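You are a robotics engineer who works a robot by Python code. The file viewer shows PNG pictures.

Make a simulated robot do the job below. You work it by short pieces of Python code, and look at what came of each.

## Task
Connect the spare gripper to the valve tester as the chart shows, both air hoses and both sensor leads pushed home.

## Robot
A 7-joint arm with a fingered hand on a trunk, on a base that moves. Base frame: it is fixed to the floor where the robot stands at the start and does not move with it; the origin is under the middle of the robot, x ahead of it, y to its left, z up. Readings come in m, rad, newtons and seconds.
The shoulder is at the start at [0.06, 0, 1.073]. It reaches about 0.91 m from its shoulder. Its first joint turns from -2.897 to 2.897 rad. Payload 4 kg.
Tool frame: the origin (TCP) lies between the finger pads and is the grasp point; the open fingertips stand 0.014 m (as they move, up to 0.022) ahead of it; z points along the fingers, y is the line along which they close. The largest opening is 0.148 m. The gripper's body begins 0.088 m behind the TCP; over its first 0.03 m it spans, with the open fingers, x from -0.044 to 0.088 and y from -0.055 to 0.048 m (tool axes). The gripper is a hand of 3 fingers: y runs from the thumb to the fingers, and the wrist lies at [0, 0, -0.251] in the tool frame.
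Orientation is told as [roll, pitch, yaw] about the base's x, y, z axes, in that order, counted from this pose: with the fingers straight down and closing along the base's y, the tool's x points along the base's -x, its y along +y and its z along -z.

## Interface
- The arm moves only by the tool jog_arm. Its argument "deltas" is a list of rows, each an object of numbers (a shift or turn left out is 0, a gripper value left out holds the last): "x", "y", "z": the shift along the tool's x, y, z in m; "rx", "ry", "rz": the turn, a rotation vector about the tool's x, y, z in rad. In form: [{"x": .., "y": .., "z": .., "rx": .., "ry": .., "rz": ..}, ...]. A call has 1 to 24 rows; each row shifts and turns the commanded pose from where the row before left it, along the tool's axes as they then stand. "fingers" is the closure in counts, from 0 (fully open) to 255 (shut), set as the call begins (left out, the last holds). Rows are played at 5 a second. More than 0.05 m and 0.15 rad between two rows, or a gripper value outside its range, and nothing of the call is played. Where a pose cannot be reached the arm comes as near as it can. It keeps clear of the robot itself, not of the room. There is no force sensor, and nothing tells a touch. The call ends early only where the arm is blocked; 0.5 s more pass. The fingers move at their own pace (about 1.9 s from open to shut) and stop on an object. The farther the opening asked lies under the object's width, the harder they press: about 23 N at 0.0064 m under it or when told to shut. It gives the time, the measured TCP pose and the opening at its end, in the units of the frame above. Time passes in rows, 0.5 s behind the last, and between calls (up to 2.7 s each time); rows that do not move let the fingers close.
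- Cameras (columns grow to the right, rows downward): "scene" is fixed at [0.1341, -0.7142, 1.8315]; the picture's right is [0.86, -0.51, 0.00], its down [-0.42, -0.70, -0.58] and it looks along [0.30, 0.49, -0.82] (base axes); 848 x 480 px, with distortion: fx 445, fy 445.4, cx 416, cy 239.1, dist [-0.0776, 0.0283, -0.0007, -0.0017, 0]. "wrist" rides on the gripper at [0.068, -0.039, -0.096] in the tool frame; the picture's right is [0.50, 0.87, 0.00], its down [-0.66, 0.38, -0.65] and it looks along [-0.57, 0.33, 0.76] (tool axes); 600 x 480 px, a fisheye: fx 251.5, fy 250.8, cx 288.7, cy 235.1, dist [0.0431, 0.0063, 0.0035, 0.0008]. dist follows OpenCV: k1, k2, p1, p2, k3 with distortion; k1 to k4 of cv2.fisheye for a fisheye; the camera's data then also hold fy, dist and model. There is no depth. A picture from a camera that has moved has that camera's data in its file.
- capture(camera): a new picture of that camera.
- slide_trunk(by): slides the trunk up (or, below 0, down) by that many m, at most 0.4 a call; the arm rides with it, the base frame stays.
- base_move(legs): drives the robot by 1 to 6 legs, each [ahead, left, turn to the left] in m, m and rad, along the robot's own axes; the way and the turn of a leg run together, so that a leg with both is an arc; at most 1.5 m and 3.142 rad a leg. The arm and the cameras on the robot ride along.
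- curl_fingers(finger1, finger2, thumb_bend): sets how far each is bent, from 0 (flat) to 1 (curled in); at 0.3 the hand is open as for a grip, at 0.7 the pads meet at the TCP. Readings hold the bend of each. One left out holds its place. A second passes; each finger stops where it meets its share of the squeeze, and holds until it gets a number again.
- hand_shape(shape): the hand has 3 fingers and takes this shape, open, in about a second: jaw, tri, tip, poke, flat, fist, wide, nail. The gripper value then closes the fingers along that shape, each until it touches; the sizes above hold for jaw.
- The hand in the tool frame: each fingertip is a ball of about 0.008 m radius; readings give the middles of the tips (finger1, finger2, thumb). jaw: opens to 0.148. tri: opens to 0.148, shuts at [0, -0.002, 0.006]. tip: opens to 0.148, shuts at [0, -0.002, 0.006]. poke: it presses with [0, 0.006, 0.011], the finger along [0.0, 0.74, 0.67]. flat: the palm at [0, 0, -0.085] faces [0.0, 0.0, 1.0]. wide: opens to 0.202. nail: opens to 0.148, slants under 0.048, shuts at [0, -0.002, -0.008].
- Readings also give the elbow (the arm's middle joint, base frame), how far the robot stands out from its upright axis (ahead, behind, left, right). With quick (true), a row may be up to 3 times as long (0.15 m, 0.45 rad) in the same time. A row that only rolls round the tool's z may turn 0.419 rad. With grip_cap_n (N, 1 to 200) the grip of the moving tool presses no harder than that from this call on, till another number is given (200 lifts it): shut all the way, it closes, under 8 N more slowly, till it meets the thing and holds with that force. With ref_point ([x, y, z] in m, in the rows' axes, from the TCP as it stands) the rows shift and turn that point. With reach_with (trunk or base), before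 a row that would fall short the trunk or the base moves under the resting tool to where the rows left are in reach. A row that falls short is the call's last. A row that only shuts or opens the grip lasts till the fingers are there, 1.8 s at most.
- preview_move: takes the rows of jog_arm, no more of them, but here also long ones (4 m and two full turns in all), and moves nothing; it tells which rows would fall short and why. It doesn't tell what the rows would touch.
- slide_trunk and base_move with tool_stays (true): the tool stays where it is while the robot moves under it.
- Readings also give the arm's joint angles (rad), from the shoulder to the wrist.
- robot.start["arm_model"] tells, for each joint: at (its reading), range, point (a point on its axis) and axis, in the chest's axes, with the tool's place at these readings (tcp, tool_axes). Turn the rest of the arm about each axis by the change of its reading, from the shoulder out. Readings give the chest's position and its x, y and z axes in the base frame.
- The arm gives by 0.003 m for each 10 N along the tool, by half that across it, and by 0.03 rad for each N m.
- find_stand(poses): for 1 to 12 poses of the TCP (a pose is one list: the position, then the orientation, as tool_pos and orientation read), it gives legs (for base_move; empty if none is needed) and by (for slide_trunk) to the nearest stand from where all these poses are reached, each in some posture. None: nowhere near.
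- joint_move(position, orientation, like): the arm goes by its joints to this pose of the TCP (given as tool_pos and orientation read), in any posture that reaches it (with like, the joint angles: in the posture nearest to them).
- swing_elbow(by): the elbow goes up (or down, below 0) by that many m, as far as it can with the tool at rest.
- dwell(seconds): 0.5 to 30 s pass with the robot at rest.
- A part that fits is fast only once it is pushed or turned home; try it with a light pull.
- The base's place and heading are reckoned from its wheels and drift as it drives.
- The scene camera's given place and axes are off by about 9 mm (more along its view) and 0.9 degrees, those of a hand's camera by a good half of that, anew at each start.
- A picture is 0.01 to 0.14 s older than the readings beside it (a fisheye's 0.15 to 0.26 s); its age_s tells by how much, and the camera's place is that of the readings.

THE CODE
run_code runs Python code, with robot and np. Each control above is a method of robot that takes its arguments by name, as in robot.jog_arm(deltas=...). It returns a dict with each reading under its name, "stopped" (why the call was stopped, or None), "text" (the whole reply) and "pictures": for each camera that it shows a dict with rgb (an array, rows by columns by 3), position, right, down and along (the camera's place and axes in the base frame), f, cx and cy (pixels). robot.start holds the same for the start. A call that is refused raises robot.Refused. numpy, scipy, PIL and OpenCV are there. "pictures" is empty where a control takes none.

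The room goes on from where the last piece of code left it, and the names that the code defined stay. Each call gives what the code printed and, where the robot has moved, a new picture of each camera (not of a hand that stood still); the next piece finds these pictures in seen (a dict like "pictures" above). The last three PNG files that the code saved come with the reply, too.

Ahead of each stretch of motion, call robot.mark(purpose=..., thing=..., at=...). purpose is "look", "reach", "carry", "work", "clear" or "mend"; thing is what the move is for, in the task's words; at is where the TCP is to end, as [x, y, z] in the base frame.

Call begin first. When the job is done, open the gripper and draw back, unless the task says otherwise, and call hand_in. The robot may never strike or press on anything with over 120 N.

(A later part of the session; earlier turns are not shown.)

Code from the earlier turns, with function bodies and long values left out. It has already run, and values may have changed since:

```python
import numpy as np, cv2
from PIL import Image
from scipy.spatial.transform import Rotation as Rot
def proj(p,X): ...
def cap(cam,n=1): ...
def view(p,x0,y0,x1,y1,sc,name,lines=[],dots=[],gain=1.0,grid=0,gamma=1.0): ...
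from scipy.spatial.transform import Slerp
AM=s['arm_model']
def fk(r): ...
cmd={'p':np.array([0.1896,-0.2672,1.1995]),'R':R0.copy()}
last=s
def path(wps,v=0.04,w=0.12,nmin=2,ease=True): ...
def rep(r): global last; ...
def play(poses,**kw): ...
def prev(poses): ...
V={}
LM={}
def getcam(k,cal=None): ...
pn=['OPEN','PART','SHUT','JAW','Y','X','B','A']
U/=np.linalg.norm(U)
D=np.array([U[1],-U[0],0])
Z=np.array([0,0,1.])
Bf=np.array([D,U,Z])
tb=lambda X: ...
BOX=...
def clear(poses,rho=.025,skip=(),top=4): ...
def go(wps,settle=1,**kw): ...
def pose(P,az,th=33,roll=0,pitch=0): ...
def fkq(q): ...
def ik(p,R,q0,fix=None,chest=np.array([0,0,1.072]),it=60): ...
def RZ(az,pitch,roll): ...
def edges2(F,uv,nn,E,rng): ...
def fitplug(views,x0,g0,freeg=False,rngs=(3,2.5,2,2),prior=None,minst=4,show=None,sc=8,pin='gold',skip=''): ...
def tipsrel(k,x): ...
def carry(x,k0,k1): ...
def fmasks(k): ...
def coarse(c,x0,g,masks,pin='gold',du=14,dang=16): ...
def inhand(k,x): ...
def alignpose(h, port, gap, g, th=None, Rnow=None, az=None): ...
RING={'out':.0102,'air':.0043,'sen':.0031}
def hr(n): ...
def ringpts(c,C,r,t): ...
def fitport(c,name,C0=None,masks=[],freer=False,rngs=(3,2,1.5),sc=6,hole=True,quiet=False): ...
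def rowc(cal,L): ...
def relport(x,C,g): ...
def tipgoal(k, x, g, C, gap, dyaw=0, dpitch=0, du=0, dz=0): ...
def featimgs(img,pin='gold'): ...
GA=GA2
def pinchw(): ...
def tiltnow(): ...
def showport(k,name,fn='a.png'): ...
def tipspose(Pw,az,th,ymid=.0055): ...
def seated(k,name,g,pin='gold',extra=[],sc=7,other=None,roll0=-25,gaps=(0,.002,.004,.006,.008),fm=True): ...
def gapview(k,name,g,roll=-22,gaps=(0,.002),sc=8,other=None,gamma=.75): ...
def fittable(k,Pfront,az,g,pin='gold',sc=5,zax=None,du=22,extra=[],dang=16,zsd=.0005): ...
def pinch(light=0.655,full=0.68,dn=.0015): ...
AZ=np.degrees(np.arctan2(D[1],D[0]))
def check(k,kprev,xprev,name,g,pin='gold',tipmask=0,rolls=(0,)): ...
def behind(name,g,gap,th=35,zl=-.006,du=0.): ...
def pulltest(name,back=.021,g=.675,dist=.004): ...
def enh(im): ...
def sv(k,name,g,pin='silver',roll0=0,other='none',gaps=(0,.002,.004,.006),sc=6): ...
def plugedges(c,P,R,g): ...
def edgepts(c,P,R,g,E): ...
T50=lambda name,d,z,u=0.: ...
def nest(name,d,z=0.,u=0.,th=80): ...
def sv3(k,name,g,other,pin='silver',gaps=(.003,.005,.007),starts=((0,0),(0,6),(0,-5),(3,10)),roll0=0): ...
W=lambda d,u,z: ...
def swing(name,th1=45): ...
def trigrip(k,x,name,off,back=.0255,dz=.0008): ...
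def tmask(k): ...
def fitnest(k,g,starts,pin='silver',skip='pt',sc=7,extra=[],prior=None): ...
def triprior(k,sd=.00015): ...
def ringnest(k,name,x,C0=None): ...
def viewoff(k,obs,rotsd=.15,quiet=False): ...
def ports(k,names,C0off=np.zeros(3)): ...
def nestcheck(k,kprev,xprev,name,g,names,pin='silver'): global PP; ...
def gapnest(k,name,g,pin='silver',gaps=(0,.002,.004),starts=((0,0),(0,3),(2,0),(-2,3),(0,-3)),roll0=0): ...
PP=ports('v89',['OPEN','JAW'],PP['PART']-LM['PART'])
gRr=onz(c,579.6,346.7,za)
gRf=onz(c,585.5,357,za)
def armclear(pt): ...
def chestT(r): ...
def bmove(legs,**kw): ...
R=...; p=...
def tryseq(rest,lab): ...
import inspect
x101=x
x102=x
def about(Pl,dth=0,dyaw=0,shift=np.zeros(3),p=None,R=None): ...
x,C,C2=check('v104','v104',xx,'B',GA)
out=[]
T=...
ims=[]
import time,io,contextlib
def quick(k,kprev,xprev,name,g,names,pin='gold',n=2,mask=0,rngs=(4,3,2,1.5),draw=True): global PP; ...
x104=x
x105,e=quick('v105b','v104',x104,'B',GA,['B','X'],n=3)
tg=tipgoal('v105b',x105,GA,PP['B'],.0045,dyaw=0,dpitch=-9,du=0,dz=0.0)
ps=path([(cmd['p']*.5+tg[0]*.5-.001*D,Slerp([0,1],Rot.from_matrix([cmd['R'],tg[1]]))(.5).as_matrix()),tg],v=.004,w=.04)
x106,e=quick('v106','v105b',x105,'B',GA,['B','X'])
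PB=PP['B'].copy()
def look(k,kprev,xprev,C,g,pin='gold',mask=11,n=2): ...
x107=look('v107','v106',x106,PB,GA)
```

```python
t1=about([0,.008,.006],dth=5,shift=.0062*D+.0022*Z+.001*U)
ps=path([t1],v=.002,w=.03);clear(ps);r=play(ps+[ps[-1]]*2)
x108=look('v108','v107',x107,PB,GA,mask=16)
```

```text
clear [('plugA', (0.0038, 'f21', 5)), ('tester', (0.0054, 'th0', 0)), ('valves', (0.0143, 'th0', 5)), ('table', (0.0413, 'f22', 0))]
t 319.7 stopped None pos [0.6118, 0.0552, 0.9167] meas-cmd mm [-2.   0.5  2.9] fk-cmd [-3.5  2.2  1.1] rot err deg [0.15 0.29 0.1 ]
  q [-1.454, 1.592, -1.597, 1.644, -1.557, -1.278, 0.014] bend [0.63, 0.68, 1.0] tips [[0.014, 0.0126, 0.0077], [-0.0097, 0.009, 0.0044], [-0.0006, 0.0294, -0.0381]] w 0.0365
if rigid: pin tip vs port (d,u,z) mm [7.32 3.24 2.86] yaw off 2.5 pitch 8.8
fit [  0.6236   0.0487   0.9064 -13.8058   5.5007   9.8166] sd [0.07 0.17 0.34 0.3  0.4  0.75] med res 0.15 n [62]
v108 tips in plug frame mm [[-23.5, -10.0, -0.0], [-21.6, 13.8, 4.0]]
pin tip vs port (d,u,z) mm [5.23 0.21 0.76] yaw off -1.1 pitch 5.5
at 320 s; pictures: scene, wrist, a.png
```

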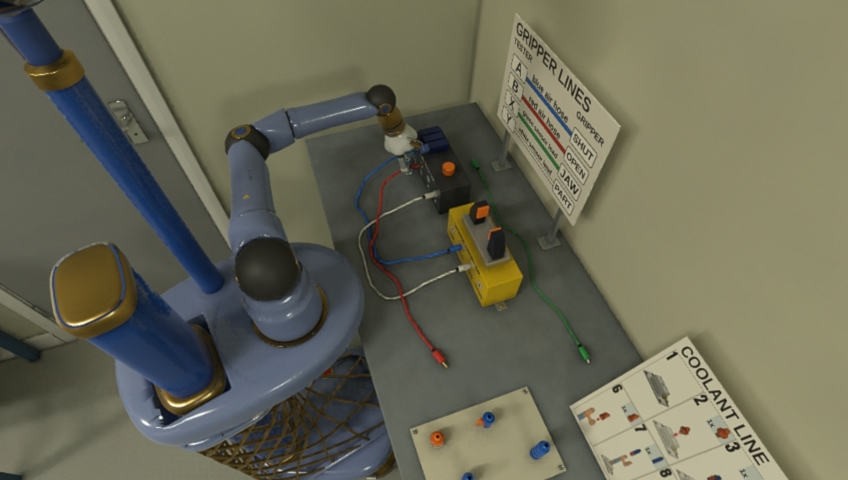

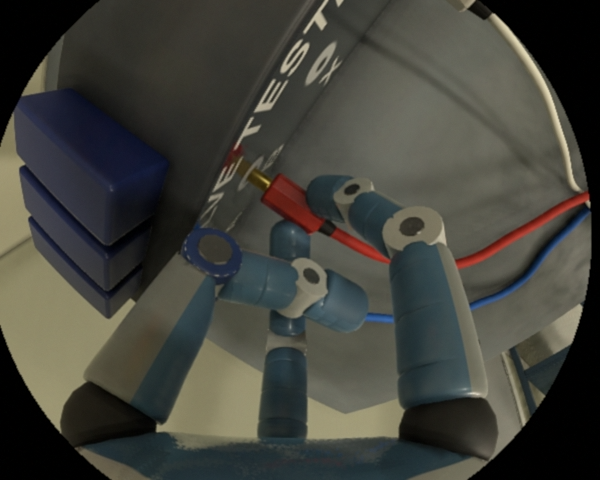

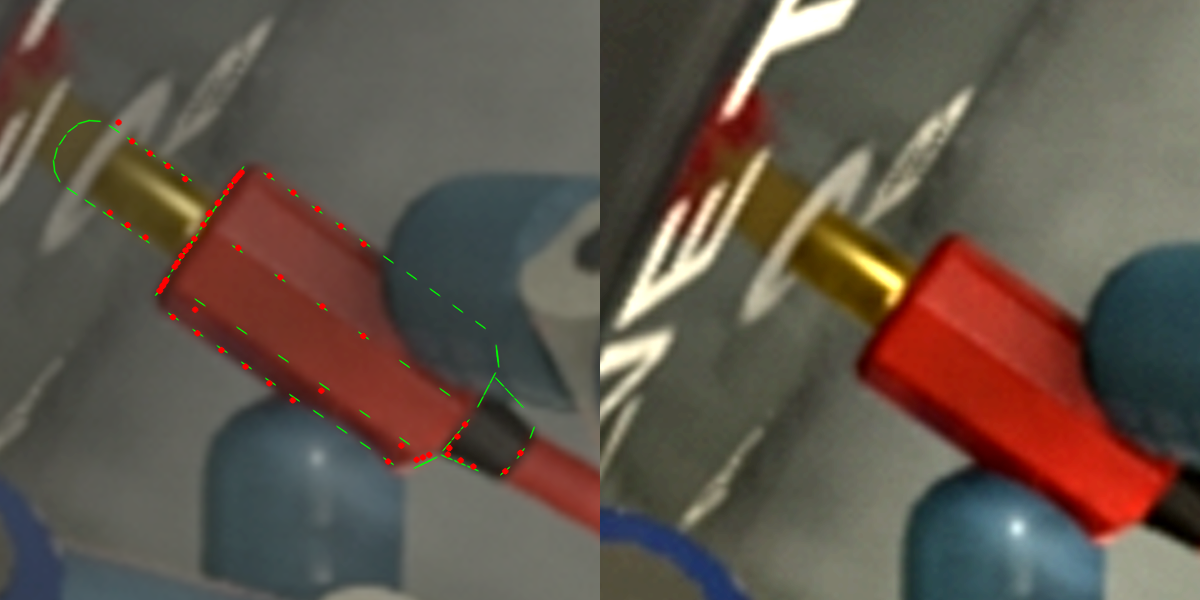

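```python
t1=about([0,.008,.006],dth=-2,shift=.0005*D+.003*Z-.0003*U);t2=(t1[0]+.002*D+.0003*Z,t1[1])
ps=path([t1,t2],v=.0015,w=.03);clear(ps);r=play(ps+[ps[-1]]*2)
x109=look('v109','v108',x108,PB,GA,mask=18)
```

```text
clear [('plugA', (0.0041, 'f21', 0)), ('tester', (0.006, 'th0', 5)), ('valves', (0.0098, 'th0', 5)), ('table', (0.0435, 'f22', 0))]
t 321.3 stopped None pos [0.614, 0.055, 0.9185] meas-cmd mm [-2.5  1.3  1.6] fk-cmd [-2.4 -0.1  0.9] rot err deg [-0.05 -0.24  0.27]
  q [-1.424, 1.576, -1.595, 1.618, -1.573, -1.3, 0.012] bend [0.63, 0.68, 1.0] tips [[0.014, 0.0126, 0.0077], [-0.0097, 0.009, 0.0044], [-0.0003, 0.029, -0.0392]] w 0.0364
if rigid: pin tip vs port (d,u,z) mm [ 8.89 -1.44  2.61] yaw off -1.1 pitch 4.1
fit [  0.6271   0.0468   0.9073 -12.7202   0.976   10.0469] sd [0.05 0.26 0.48 0.58 0.94 0.76] med res 0.17 n [46]
v109 tips in plug frame mm [[-23.8, -10.0, 0.1], [-21.7, 13.7, 4.2]]
pin tip vs port (d,u,z) mm [ 9.11 -0.62  0.41] yaw off 0.0 pitch 1.0
at 321 s; pictures: scene, wrist, a.png
```

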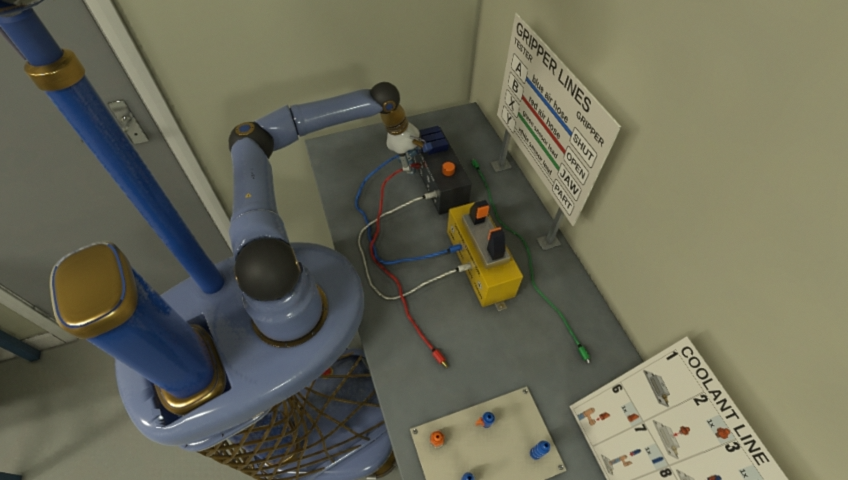

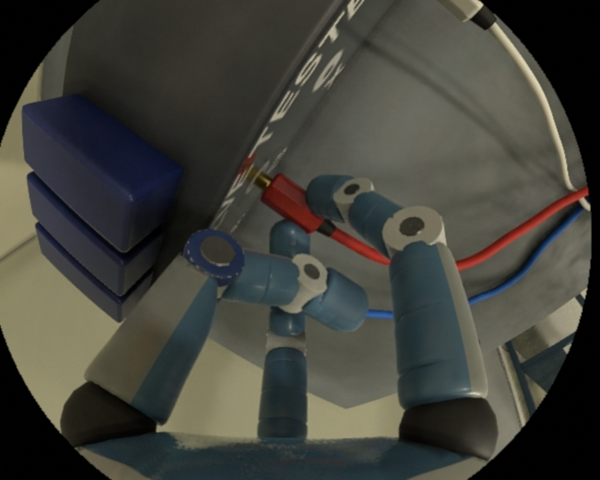

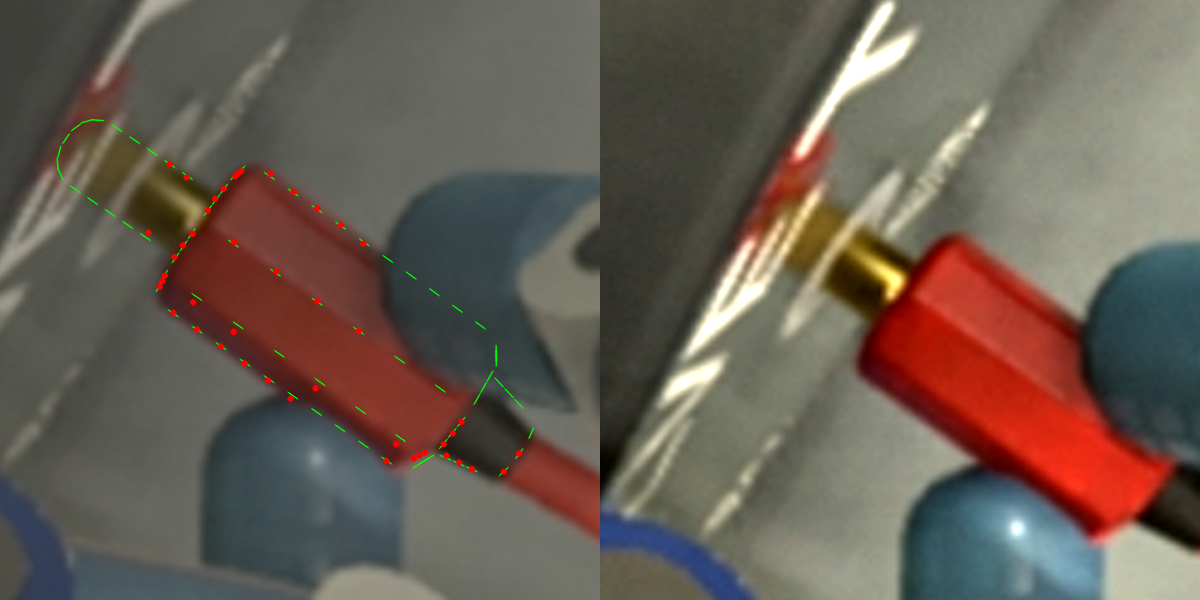

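```python
clear([tipspose(LM['B']-d_*D+z_*Z,AZ,35,ymid=.006) for d_,z_ in((.0465,-.006),(.041,-.002),(.03,0))])
prev(path([tipspose(LM['B']-.0465*D-.006*Z,AZ,35,ymid=.006),tipspose(LM['B']-.028*D,AZ,35,ymid=.006)],v=.01,w=.06))
behind('B',GA,.0062,zl=-.007,du=-.001)
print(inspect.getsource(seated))
x110=sv('v110','B',GA,pin='gold',roll0=10,other='X',gaps=(.005,.007))
p,R=V['v110']['tp'];T=p+np.array(last['fingertips'])@R.T;print('tips vs plug',((T[:2]-x110[:3])@RZ(x110[3],x110[4],0)*1e3).round(1))
```

```text
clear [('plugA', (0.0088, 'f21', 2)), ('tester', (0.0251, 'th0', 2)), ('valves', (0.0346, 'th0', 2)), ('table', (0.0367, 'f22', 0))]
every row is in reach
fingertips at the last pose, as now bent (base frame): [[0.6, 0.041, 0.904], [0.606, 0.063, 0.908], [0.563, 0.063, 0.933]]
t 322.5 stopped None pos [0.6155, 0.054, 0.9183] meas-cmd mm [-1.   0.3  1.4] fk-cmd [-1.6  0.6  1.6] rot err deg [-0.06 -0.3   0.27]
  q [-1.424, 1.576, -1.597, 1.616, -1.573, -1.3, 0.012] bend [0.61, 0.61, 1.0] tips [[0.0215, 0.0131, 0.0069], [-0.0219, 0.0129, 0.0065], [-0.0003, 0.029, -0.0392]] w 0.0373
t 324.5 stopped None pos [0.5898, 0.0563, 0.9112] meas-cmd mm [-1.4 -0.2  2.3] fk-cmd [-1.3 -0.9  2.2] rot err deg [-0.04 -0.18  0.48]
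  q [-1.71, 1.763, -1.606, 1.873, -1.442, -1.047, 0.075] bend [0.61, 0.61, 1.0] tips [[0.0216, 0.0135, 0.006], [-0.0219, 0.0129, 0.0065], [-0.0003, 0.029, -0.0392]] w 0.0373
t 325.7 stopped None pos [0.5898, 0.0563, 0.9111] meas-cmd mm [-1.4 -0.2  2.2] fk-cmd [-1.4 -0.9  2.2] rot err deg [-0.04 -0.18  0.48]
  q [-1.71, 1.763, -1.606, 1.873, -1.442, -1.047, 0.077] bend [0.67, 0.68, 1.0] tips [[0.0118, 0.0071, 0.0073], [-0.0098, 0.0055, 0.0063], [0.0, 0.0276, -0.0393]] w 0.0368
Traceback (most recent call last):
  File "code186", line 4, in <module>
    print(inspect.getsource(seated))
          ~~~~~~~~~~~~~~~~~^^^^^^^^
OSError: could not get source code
at 326 s; pictures: scene, wrist
```

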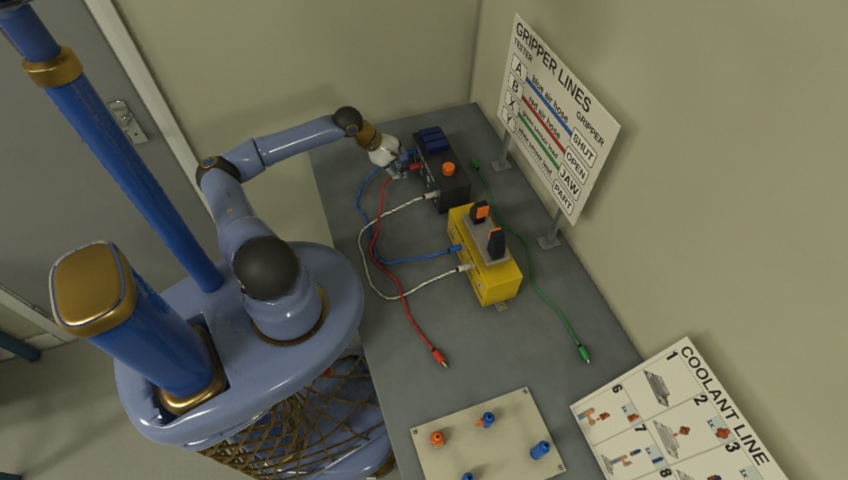

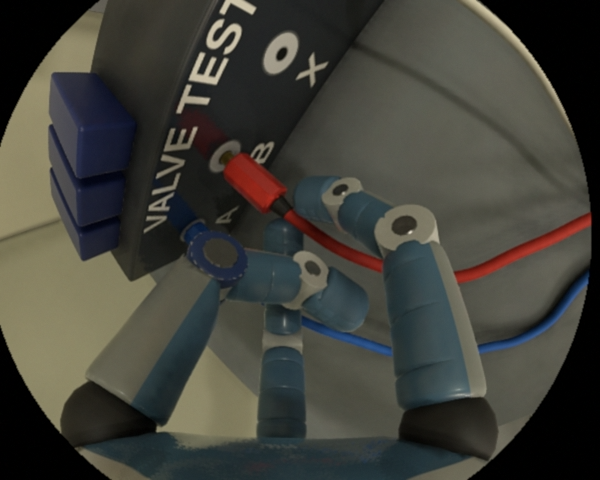

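```python
x110=sv('v110','B',GA,pin='gold',roll0=10,other='X',gaps=(.005,.007))
p,R=V['v110']['tp'];T=p+np.array(last['fingertips'])@R.T;print('tips vs plug',((T[:2]-x110[:3])@RZ(x110[3],x110[4],0)*1e3).round(1))
PP=ports('v110',['X']);print((T[:2]-PP['B'])@Bf.T*1e3, (Bf@(x110[:3]-PP['B'])*1e3).round(1))
```

```text
view offset [-0.3 -2.5 -0.3] own ring [-0.  -2.4 -0.1]
gap 6.8 mm yaw -1.1 pitch 3.6 roll 8 off -0.9 0.0 score 7.4
v110 tips in plug frame mm [[-40.9, -11.4, -3.0], [-40.6, 10.2, -1.3]]
tips vs plug [[-40.9 -11.4  -3. ]
 [-40.6  10.2  -1.3]]
off {'X': [-0.3, -2.5, -0.3]} rot [-0.  0. -0.] res px [-0.  0.]
[[-47.544  -11.3119  -6.2035]
 [-46.9485  10.2927  -4.4704]] [-6.7 -0.7 -0.6]
at 326 s; pictures: a.png
```

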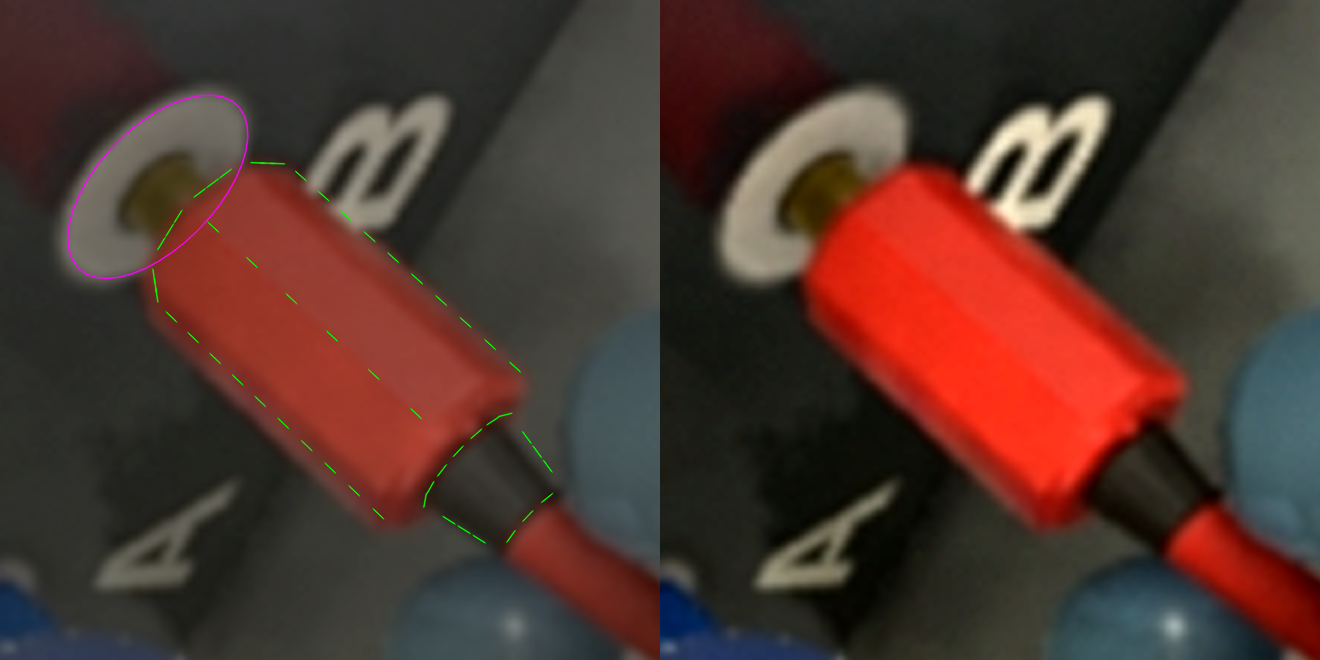

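```python
PB=LM['B']-.0008*U
r=go([tipspose(PB-.041*D-.0034*Z,AZ,35,ymid=.006),tipspose(PB-.0285*D-.001*Z,AZ,35,ymid=.006)],v=.002,settle=2)
x111=sv('v111','B',GA,pin='gold',roll0=8,other='X',gaps=(0,.002,.004,.006))
p,R=V['v111']['tp'];T=p+np.array(last['fingertips'])@R.T;PP=ports('v111',['X']);print((T[:2]-PP['B'])@Bf.T*1e3,'lag',(Bf@(fk(last)[0]-cmd['p'])*1e3).round(1))
```

```text
t 328.7 stopped None pos [0.6051, 0.0545, 0.917] meas-cmd mm [-3.8  1.8  2.1] fk-cmd [-5.2  1.8  1.4] rot err deg [-0.03  0.12  0.25]
  q [-1.662, 1.742, -1.614, 1.833, -1.454, -1.051, 0.068] bend [0.67, 0.7, 1.0] tips [[0.0118, 0.0071, 0.0073], [-0.011, -0.0034, 0.0038], [0.0001, 0.0274, -0.0404]] w 0.0384
view offset [-0.7 -2.  -0.5] own ring [-0.3 -2.2 -0.4]
gap 0.2 mm yaw 1.1 pitch -1.7 roll 6 off 0.0 0.1 score 10.4
v111 tips in plug frame mm [[-33.0, -9.3, -1.8], [-26.3, 13.4, 7.3]]
off {'X': [-0.7, -2.0, -0.4]} rot [-0.  0. -0.] res px [-0.  0.]
[[-33.0638  -9.9531  -0.696 ]
 [-26.5365  12.8712   8.1803]] lag [-5.5  0.6  1.4]
at 329 s; pictures: scene, wrist, a.png
```

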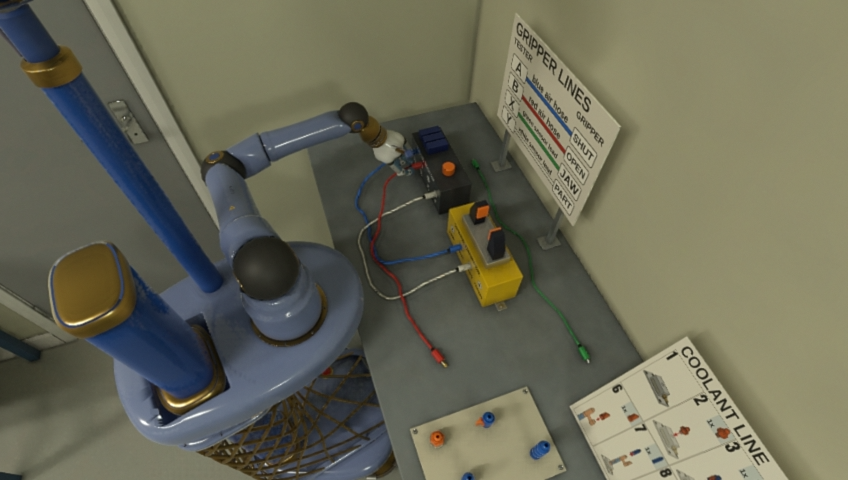

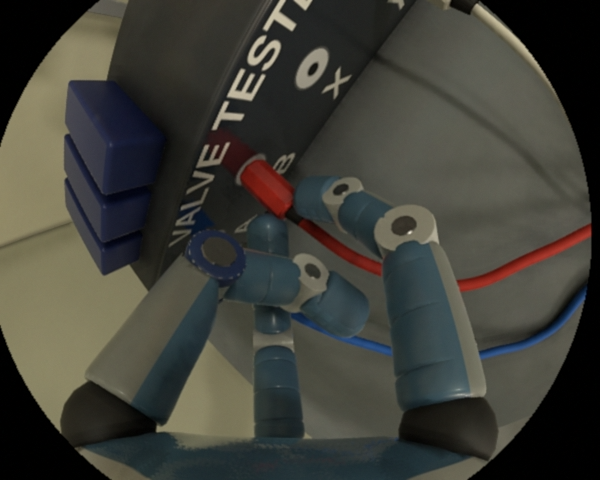

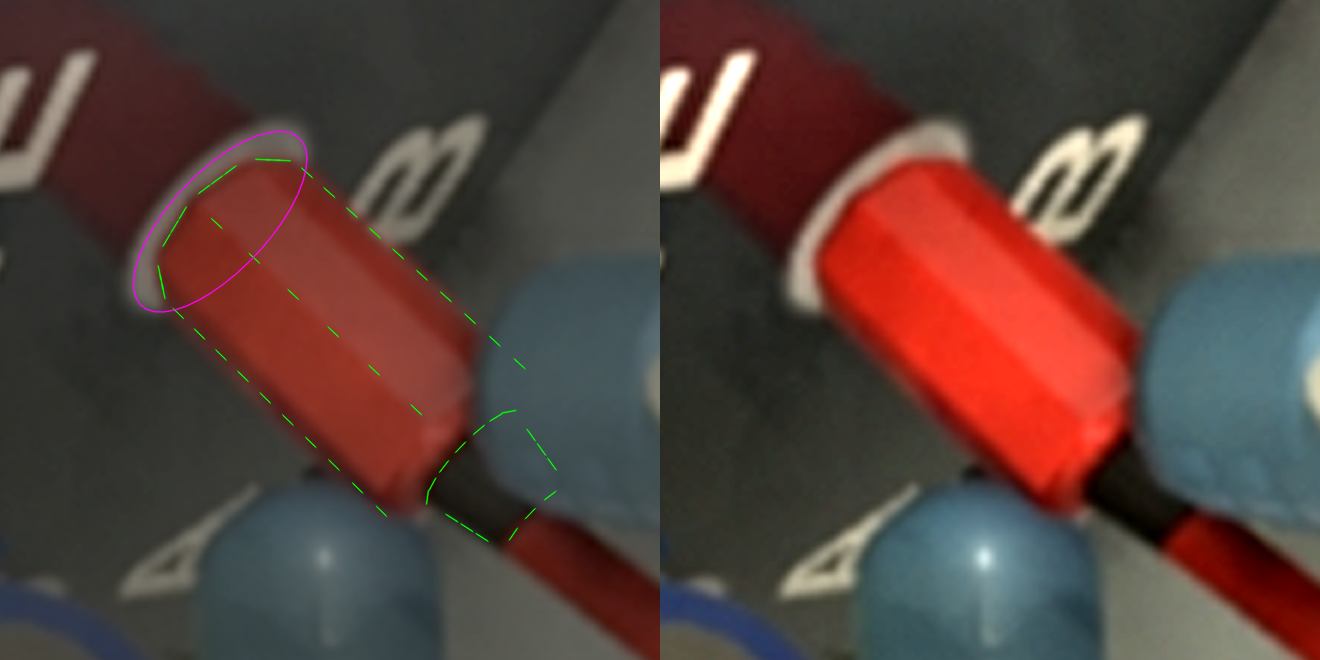

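```python
def pulltest2(name,off,back=.021,g=.675,dist=.004):
    rep(robot.curl_fingers(finger1=.62,finger2=.62))
    go([tipspose(LM[name]+off-back*D,AZ,35,ymid=.008)],v=.006,settle=0)
    rep(robot.curl_fingers(finger1=g,finger2=g))
    go([(cmd['p']-dist*D,None)],v=.002,settle=2)
pulltest2('B',-.0018*U-.0015*Z,dist=.0055)
x112=sv('v112','B',GA,pin='gold',roll0=8,other='X',gaps=(0,.002,.004));print('lag',(Bf@(fk(last)[0]-cmd['p'])*1e3).round(1))
```

```text
t 330.2 stopped None pos [0.6055, 0.0539, 0.9165] meas-cmd mm [-3.4  1.2  1.6] fk-cmd [-1.8  1.6  1.7] rot err deg [-0.03 -0.12  0.25]
  q [-1.656, 1.744, -1.616, 1.829, -1.452, -1.047, 0.066] bend [0.62, 0.62, 1.0] tips [[0.0199, 0.0125, 0.0065], [-0.0202, 0.0104, 0.0051], [-0.0004, 0.0276, -0.0397]] w 0.0378
t 331.1 stopped None pos [0.6155, 0.0509, 0.916] meas-cmd mm [-2.1  1.2  0.4] fk-cmd [-2.5  0.9  2.5] rot err deg [-0.03 -0.12  0.25]
  q [-1.628, 1.745, -1.627, 1.812, -1.447, -1.056, 0.056] bend [0.62, 0.62, 1.0] tips [[0.0199, 0.0125, 0.0065], [-0.0201, 0.0115, 0.0067], [0.0, 0.0286, -0.0383]] w 0.0362
t 332.2 stopped None pos [0.6145, 0.0504, 0.9166] meas-cmd mm [-3.1  0.7  1. ] fk-cmd [-4.2  2.7  1.7] rot err deg [0.04 0.16 0.25]
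  q [-1.632, 1.745, -1.625, 1.813, -1.445, -1.056, 0.056] bend [0.66, 0.66, 1.0] tips [[0.0139, 0.0074, 0.0065], [-0.0131, 0.0058, 0.0057], [0.0, 0.0286, -0.0383]] w 0.0372
t 333.7 stopped None pos [0.6121, 0.051, 0.9151] meas-cmd mm [-0.1  0.1 -0.5] fk-cmd [0.4 0.9 0.9] rot err deg [-0.01 -0.06  0.19]
  q [-1.642, 1.747, -1.623, 1.822, -1.445, -1.052, 0.059] bend [0.66, 0.67, 1.0] tips [[0.0138, 0.0047, 0.0072], [-0.0125, 0.0053, 0.0059], [0.0, 0.0286, -0.0383]] w 0.0379
view offset [-1.  -2.  -0.6] own ring [-0.6 -2.  -0.4]
gap -0.2 mm yaw -2.7 pitch 0.2 roll 7 off 0.0 0.0 score 10.0
v112 tips in plug frame mm [[-21.6, -14.3, 0.4], [-24.2, 11.9, 1.1]]
lag [0.2 1.  0.9]
at 334 s; pictures: scene, wrist, a.png
```

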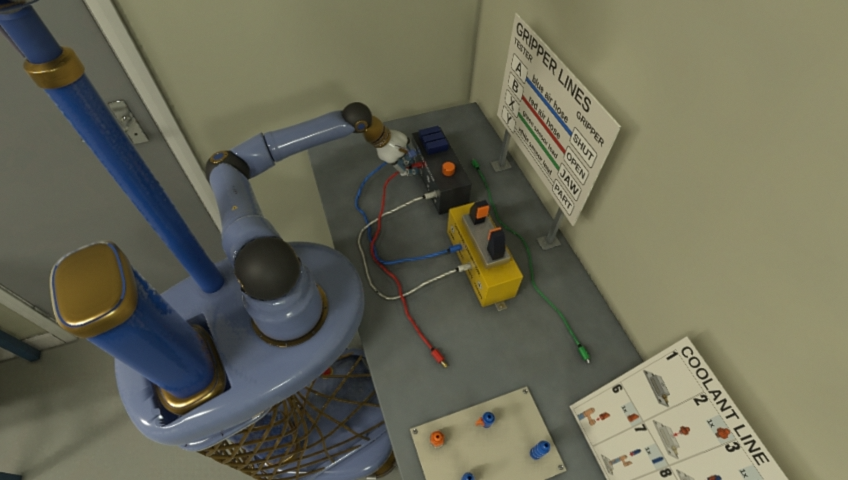

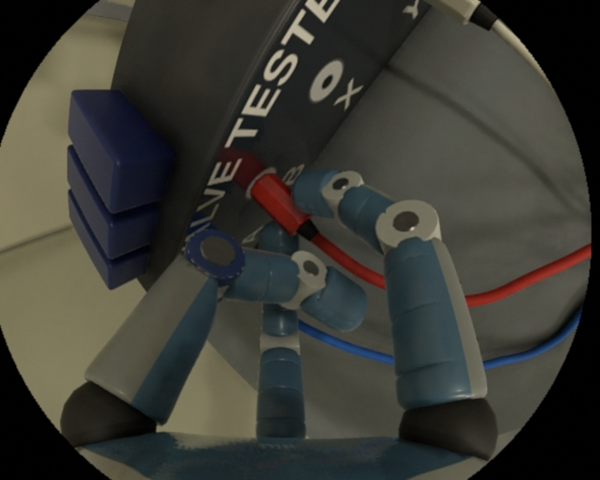

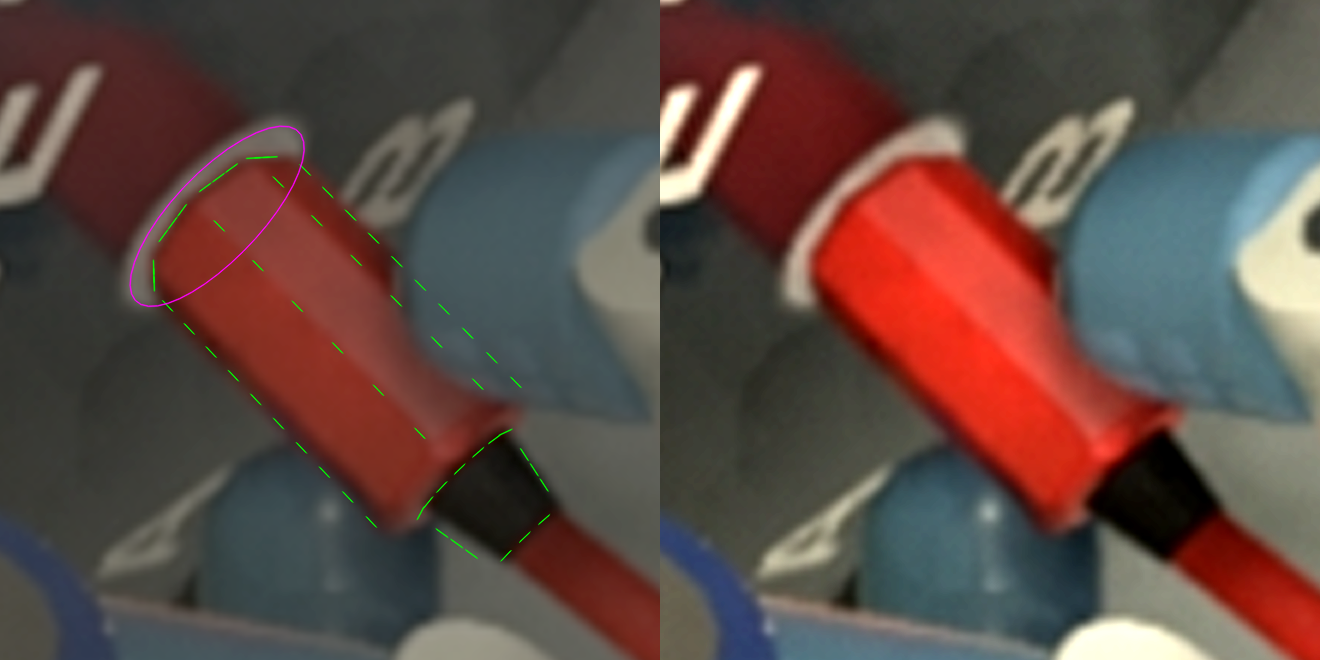

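```python
go([(cmd['p']-.002*D,None)],v=.002,settle=2)
x113=sv('v113','B',GA,pin='gold',roll0=8,other='X',gaps=(0,.002,.004));print('lag',(Bf@(fk(last)[0]-cmd['p'])*1e3).round(1))
cs=getcam('v113.s');print(tb(gRr).round(4),tb(gRf).round(4))
view(cs,540,300,620,380,8,'b.png',dots=[proj(cs,gRr),proj(cs,gRf)],grid=10)
for k in('v90','v91','v92','v93','v94','v95','v96'):
    if k in V: print(k,tb(V[k]['cp']).round(3),V[k]['r']['joint angles'],Rot.from_matrix(V[k]['cR']@pose([0,0,0],0,30)[1].T).as_euler('ZYX',degrees=True).round(1),V[k]['r']['bend'])
```

```text
t 334.6 stopped None pos [0.6107, 0.0513, 0.9154] meas-cmd mm [ 0.4 -0.1 -0.2] fk-cmd [1.4 0.1 1.1] rot err deg [-0.01 -0.06  0.19]
  q [-1.646, 1.747, -1.623, 1.826, -1.447, -1.051, 0.059] bend [0.66, 0.67, 1.0] tips [[0.0135, 0.0051, 0.0073], [-0.0136, 0.0043, 0.0052], [0.0, 0.0286, -0.0383]] w 0.0382
view offset [-0.9 -2.3 -0.6] own ring [-0.6 -2.3 -0.4]
gap -0.2 mm yaw -1.0 pitch 1.0 roll 5 off 0.4 0.1 score 9.8
v113 tips in plug frame mm [[-23.7, -13.7, 0.5], [-24.8, 13.4, 2.7]]
lag [1.4 0.4 1.1]
[ 0.1726 -0.2033  0.007 ] [ 0.1728 -0.2296  0.007 ]
v90 [-0.065  0.053  0.108] [0.065, 0.508, -0.829, 2.304, -0.935, -0.853, -2.396] [-15.7 -25.   -0. ] [0.62, 0.62, 0.61]
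v91 [-0.1    0.007  0.258] [-0.435, 0.532, -1.354, 1.955, -2.393, -0.627, -0.312] [-55.   0.   0.] [0.63, 0.63, 1.0]
v92 [ 0.025 -0.205  0.259] [-0.435, 0.531, -1.354, 1.953, -2.393, -0.627, -0.311] [-54.9   0.    0. ] [0.63, 0.63, 1.0]
v93 [ 0.137 -0.124  0.052] [-0.342, 1.438, -1.299, 1.314, -2.232, -1.035, 1.04] [-103.    0.    0.] [0.63, 0.63, 1.0]
v94 [ 0.137 -0.129  0.02 ] [-0.318, 1.478, -1.258, 1.309, -2.196, -0.988, 1.035] [-102.7    1.     0. ] [0.63, 0.63, 1.0]
v95 [ 0.137 -0.128  0.046] [-0.328, 1.435, -1.286, 1.325, -2.215, -1.019, 1.018] [-102.7    1.     0. ] [0.65, 0.67, 1.0]
v96 [ 0.136 -0.142  0.431] [-0.538, 0.923, -1.695, 1.328, -2.496, -1.072, 0.424] [-74. -16.   0.] [0.64, 0.67, 1.0]
at 335 s; pictures: scene, wrist, a.png, b.png
```

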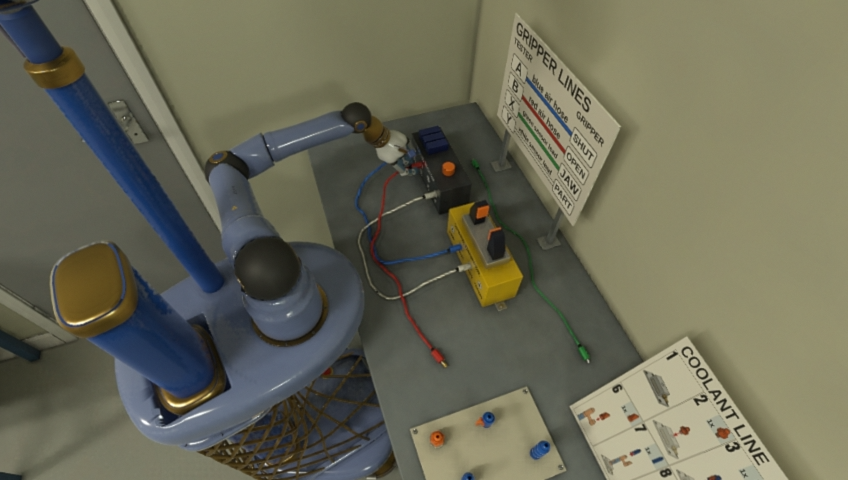

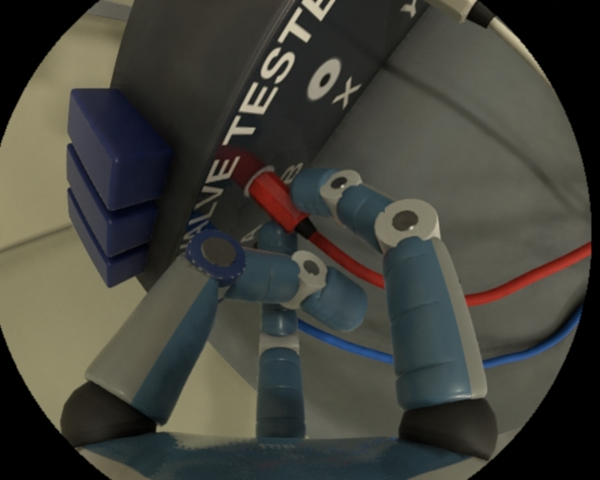

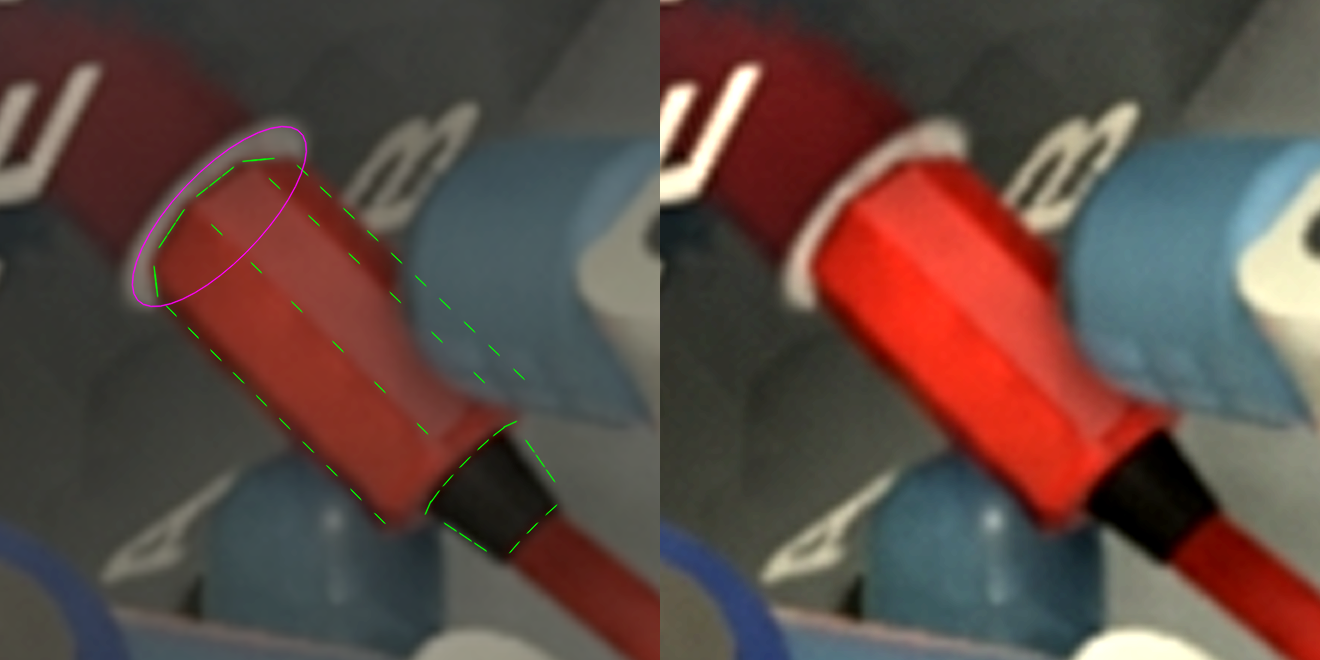

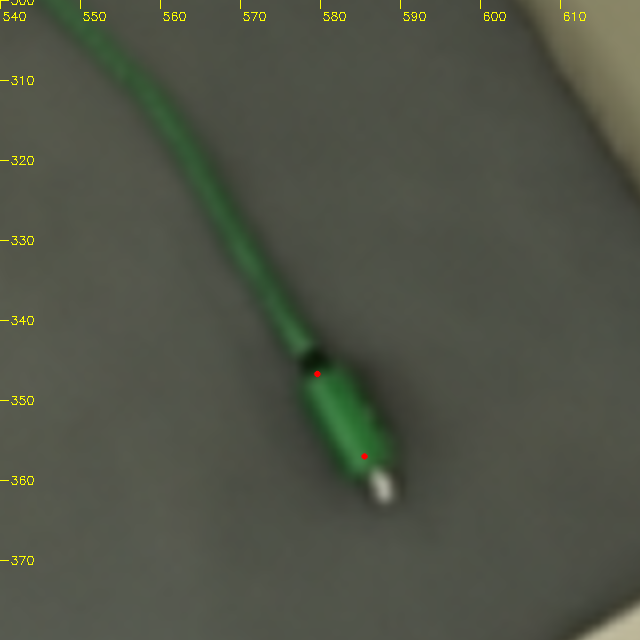

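```python
BOX['plugB']=([-.04,tb(LM['B'])[1]-.008,.046],[0,tb(LM['B'])[1]+.008,.064])
print([ (j['range']) for j in robot.start['arm_model']['joints']] if 'joints' in robot.start['arm_model'] else robot.start['arm_model'].keys())
wps=[tipspose(LM['X']-.05*D+.05*Z,AZ,35),tipspose(LM['X']-.03*D,AZ,30),swing('X')[0],nest('X',-.040,-.003),nest('X',-.016,-.003)]
ps=path(wps,v=.02,w=.1);print(len(ps));r_=prev(ps);print({k:v for k,v in r_.items() if k not in('text','pictures')}.keys());clear(ps[-8:],top=6)
```

```text
dict_keys(['at', 'range', 'point', 'axis', 'slides', 'tcp', 'tool_axes'])
19
every row is in reach
fingertips at the last pose, as now bent (base frame): [[0.603, -0.019, 0.902], [0.608, 0.007, 0.902], [0.559, 0.005, 0.886]]
dict_keys(['stopped', 'every row is in reach', 'fingertips at the last pose, as now bent (base frame)'])
clear [('plugY', (0.0062, 'f11', 7)), ('plugB', (0.0062, 'f21', 7)), ('tester', (0.0096, 'f12', 7)), ('table', (0.022, 'f20', 5)), ('valves', (0.0541, 'f22', 7)), ('plugA', (0.0574, 'f21', 7))]
at 335 s; pictures: scene, wrist
```

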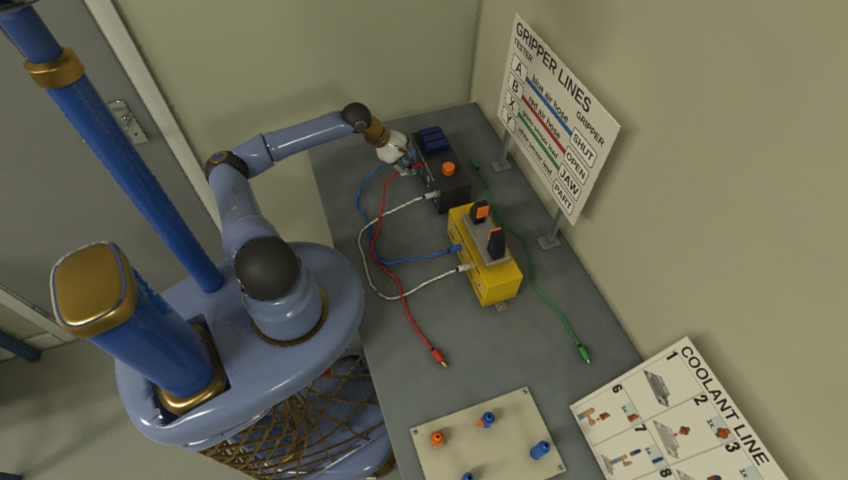

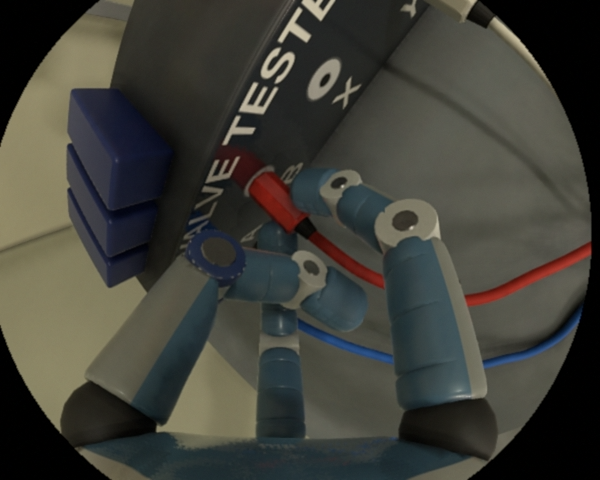

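```python
gF=gRf-.0015*D-.002*U;gaz=-102.5;ga=RZ(gaz,0,0)[:,0];TH=34
hov=tipspose(gF-.024*ga+.036*Z,gaz,TH,ymid=.010)
grab=tipspose(gF-.024*ga+.002*Z,gaz,TH,ymid=.010)
wps=[(cmd['p']-.018*D+.03*Z,None),pose(W(-.075,.34,.19),-18,33),pose(W(-.06,.12,.29),-45,33),pose(W(.05,-.12,.25),-80,33),(hov[0]+.05*Z-.008*D+.004*U,hov[1]),hov]
ps=path(wps,v=.045,w=.13);print(len(ps));prev(ps);clear(ps,skip=('plugB',),top=6);clear([grab])
def simq(ps,q=None):
    q=np.array(last['joint angles']) if q is None else q;ch=np.array(last['chest position']);out=[]
    for p_,R_ in ps:
        q2,pt=ik(p_,R_,q,chest=ch)
        if q2 is None: print('ik fail');break
        q=q2;out.append((q,pt))
    return out
o=simq(ps+[grab])
for i in list(range(0,len(o),3))+[len(o)-1]: print(i,o[i][0].round(2),tb(o[i][1][3]).round(2),armclear(o[i][1]))
```

```text
24
every row is in reach
fingertips at the last pose, as now bent (base frame): [[0.651, -0.601, 0.899], [0.677, -0.606, 0.9], [0.674, -0.56, 0.923]]
clear [('plugA', (0.0148, 'f22', 0)), ('tester', (0.032, 'f12', 0)), ('table', (0.0331, 'f22', 23)), ('valves', (0.0399, 'th0', 0)), ('plugY', (0.0629, 'f11', 0)), ('chart', (0.0642, 'palm-0.25', 23))]
clear [('table', (-0.0009, 'f22', 0)), ('chart', (0.0642, 'palm-0.25', 0)), ('wall', (0.0799, 'f20', 0)), ('jaws', (0.0851, 'palm-0.25', 0))]
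0 [-1.67  1.73 -1.64  1.85 -1.48 -1.07  0.07] [-0.5   0.36  0.25] [('valves', np.float64(0.205)), ('tester', np.float64(0.213))]
3 [-1.74  1.58 -1.82  2.01 -1.67 -1.22  0.01] [-0.52  0.36  0.31] [('table', np.float64(0.272)), ('valves', np.float64(0.299))]
6 [-1.69  1.47 -2.01  2.13 -1.88 -1.31 -0.03] [-0.51  0.36  0.35] [('table', np.float64(0.272)), ('jaws', np.float64(0.327))]
9 [-1.5   1.36 -2.14  2.19 -2.04 -1.31 -0.1 ] [-0.45  0.36  0.39] [('table', np.float64(0.272)), ('jaws', np.float64(0.325))]
12 [-1.17  1.28 -2.07  2.16 -2.04 -1.22 -0.11] [-0.34  0.34  0.41] [('table', np.float64(0.272)), ('jaws', np.float64(0.288))]
15 [-0.76  1.28 -1.89  1.94 -1.99 -1.17  0.05] [-0.22  0.28  0.41] [('chart', np.float64(0.227)), ('jaws', np.float64(0.233))]
18 [-0.43  1.4  -1.74  1.6  -1.96 -1.19  0.39] [-0.14  0.21  0.36] [('chart', np.float64(0.136)), ('jaws', np.float64(0.154))]
21 [-0.16  1.61 -1.66  1.12 -1.95 -1.23  0.89] [-0.1   0.12  0.29] [('jaws', np.float64(0.052)), ('chart', np.float64(0.074))]
24 [-0.12  1.73 -1.6   1.04 -1.9  -1.15  0.98] [-0.1   0.11  0.25] [('jaws', np.float64(-0.009)), ('rail', np.float64(0.072))]
24 [-0.12  1.73 -1.6   1.04 -1.9  -1.15  0.98] [-0.1   0.11  0.25] [('jaws', np.float64(-0.009)), ('rail', np.float64(0.072))]
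at 335 s; pictures: scene, wrist
```

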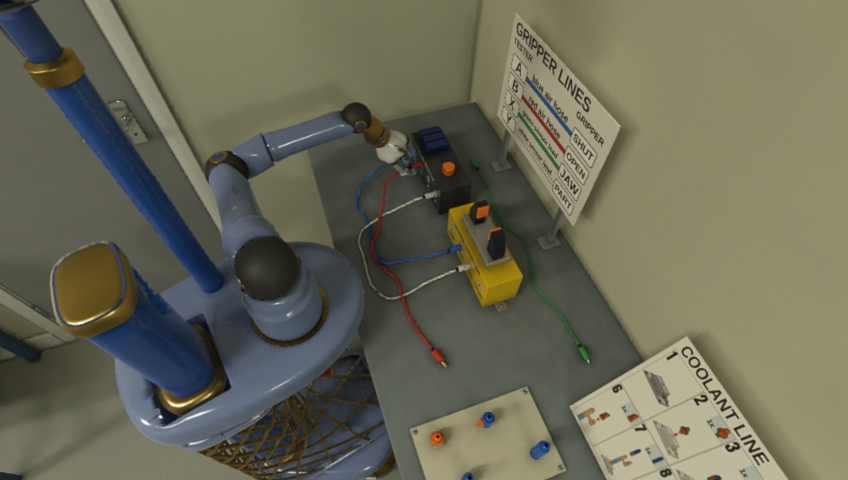

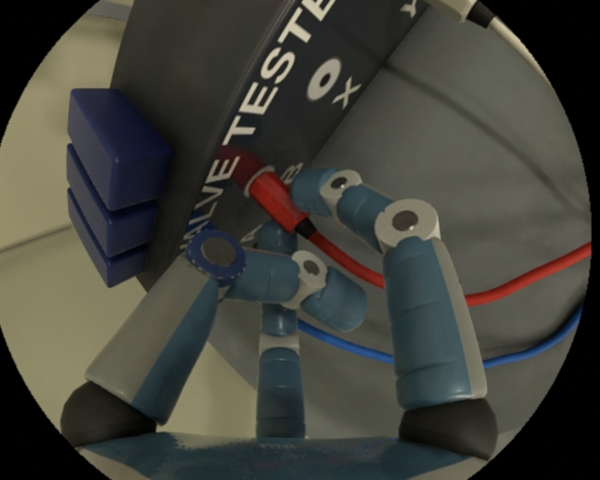

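```python
ch=np.array(last['chest position'])
for k in('v92','v93','v94','v95'):
    q=np.array(V[k]['r']['joint angles']);pt=fkq(q)[3]+ch;print(k,tb(pt[3]).round(3),tb(pt[5]).round(3),armclear(pt))
for th in(28,34):
  g_=tipspose(gF-.024*ga+.002*Z,gaz,th,ymid=.010)
  for q3 in(-1.6,-1.4,-1.2,-1.0,-.8):
    q0=np.array(V['v94']['r']['joint angles']);q0[2]=q3;q,pt=ik(*g_,q0,fix=2,chest=ch)
    print(th,q.round(2),tb(pt[3]).round(3),tb(pt[5]).round(3),armclear(pt))
print(AM['range'])
```

```text
v92 [-0.263  0.112  0.588] [-0.065 -0.122  0.479] [('table', np.float64(0.272)), ('jaws', np.float64(0.276))]
v93 [-0.124  0.181  0.337] [0.14  0.002 0.271] [('jaws', np.float64(0.039)), ('chart', np.float64(0.057))]
v94 [-0.119  0.175  0.322] [ 0.138 -0.007  0.24 ] [('jaws', np.float64(0.012)), ('chart', np.float64(0.062))]
v95 [-0.122  0.177  0.337] [ 0.138 -0.007  0.268] [('jaws', np.float64(0.036)), ('chart', np.float64(0.062))]
28 [-0.06  1.7  -1.6   1.01 -1.83 -1.21  0.92] [-0.095  0.091  0.259] [ 0.171 -0.096  0.24 ] [('jaws', np.float64(0.004)), ('rail', np.float64(0.086))]
28 [-0.06  1.59 -1.4   1.01 -2.04 -1.11  0.96] [-0.092  0.09   0.288] [ 0.171 -0.096  0.24 ] [('jaws', np.float64(0.02)), ('chart', np.float64(0.092))]
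28 [-0.03  1.49 -1.2   1.01 -2.28 -1.01  1.03] [-0.091  0.082  0.316] [ 0.171 -0.096  0.24 ] [('jaws', np.float64(0.034)), ('chart', np.float64(0.092))]
28 [ 0.02  1.4  -1.    1.01 -2.52 -0.94  1.13] [-0.091  0.069  0.341] [ 0.171 -0.096  0.24 ] [('jaws', np.float64(0.046)), ('chart', np.float64(0.092))]
28 [ 0.08  1.32 -0.8   1.01 -2.78 -0.89  1.25] [-0.093  0.052  0.361] [ 0.171 -0.096  0.24 ] [('jaws', np.float64(0.056)), ('chart', np.float64(0.092))]
34 [-0.12  1.73 -1.6   1.04 -1.91 -1.15  0.98] [-0.099  0.108  0.25 ] [ 0.171 -0.072  0.227] [('jaws', np.float64(-0.009)), ('rail', np.float64(0.072))]
34 [-0.11  1.62 -1.4   1.04 -2.13 -1.05  1.04] [-0.096  0.107  0.28 ] [ 0.171 -0.072  0.227] [('jaws', np.float64(0.005)), ('chart', np.float64(0.072))]
34 [-0.08  1.51 -1.2   1.04 -2.37 -0.96  1.13] [-0.094  0.099  0.309] [ 0.171 -0.072  0.227] [('jaws', np.float64(0.016)), ('chart', np.float64(0.072))]
34 [-0.03  1.41 -1.    1.04 -2.63 -0.89  1.24] [-0.093  0.086  0.335] [ 0.171 -0.072  0.227] [('jaws', np.float64(0.027)), ('chart', np.float64(0.072))]
34 [ 0.04  1.33 -0.8   1.04 -2.9  -0.85  1.37] [-0.093  0.068  0.357] [ 0.171 -0.072  0.227] [('jaws', np.float64(0.036)), ('chart', np.float64(0.072))]
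[[-2.86234, 2.86234], [-1.46608, 2.05949], [-2.56563, 2.56563], [0.03491, 2.56563], [-2.86234, 2.86234], [-2.00713, 2.00713], [-3.00197, 3.00197]]
at 335 s; pictures: none, as the robot has not moved
```

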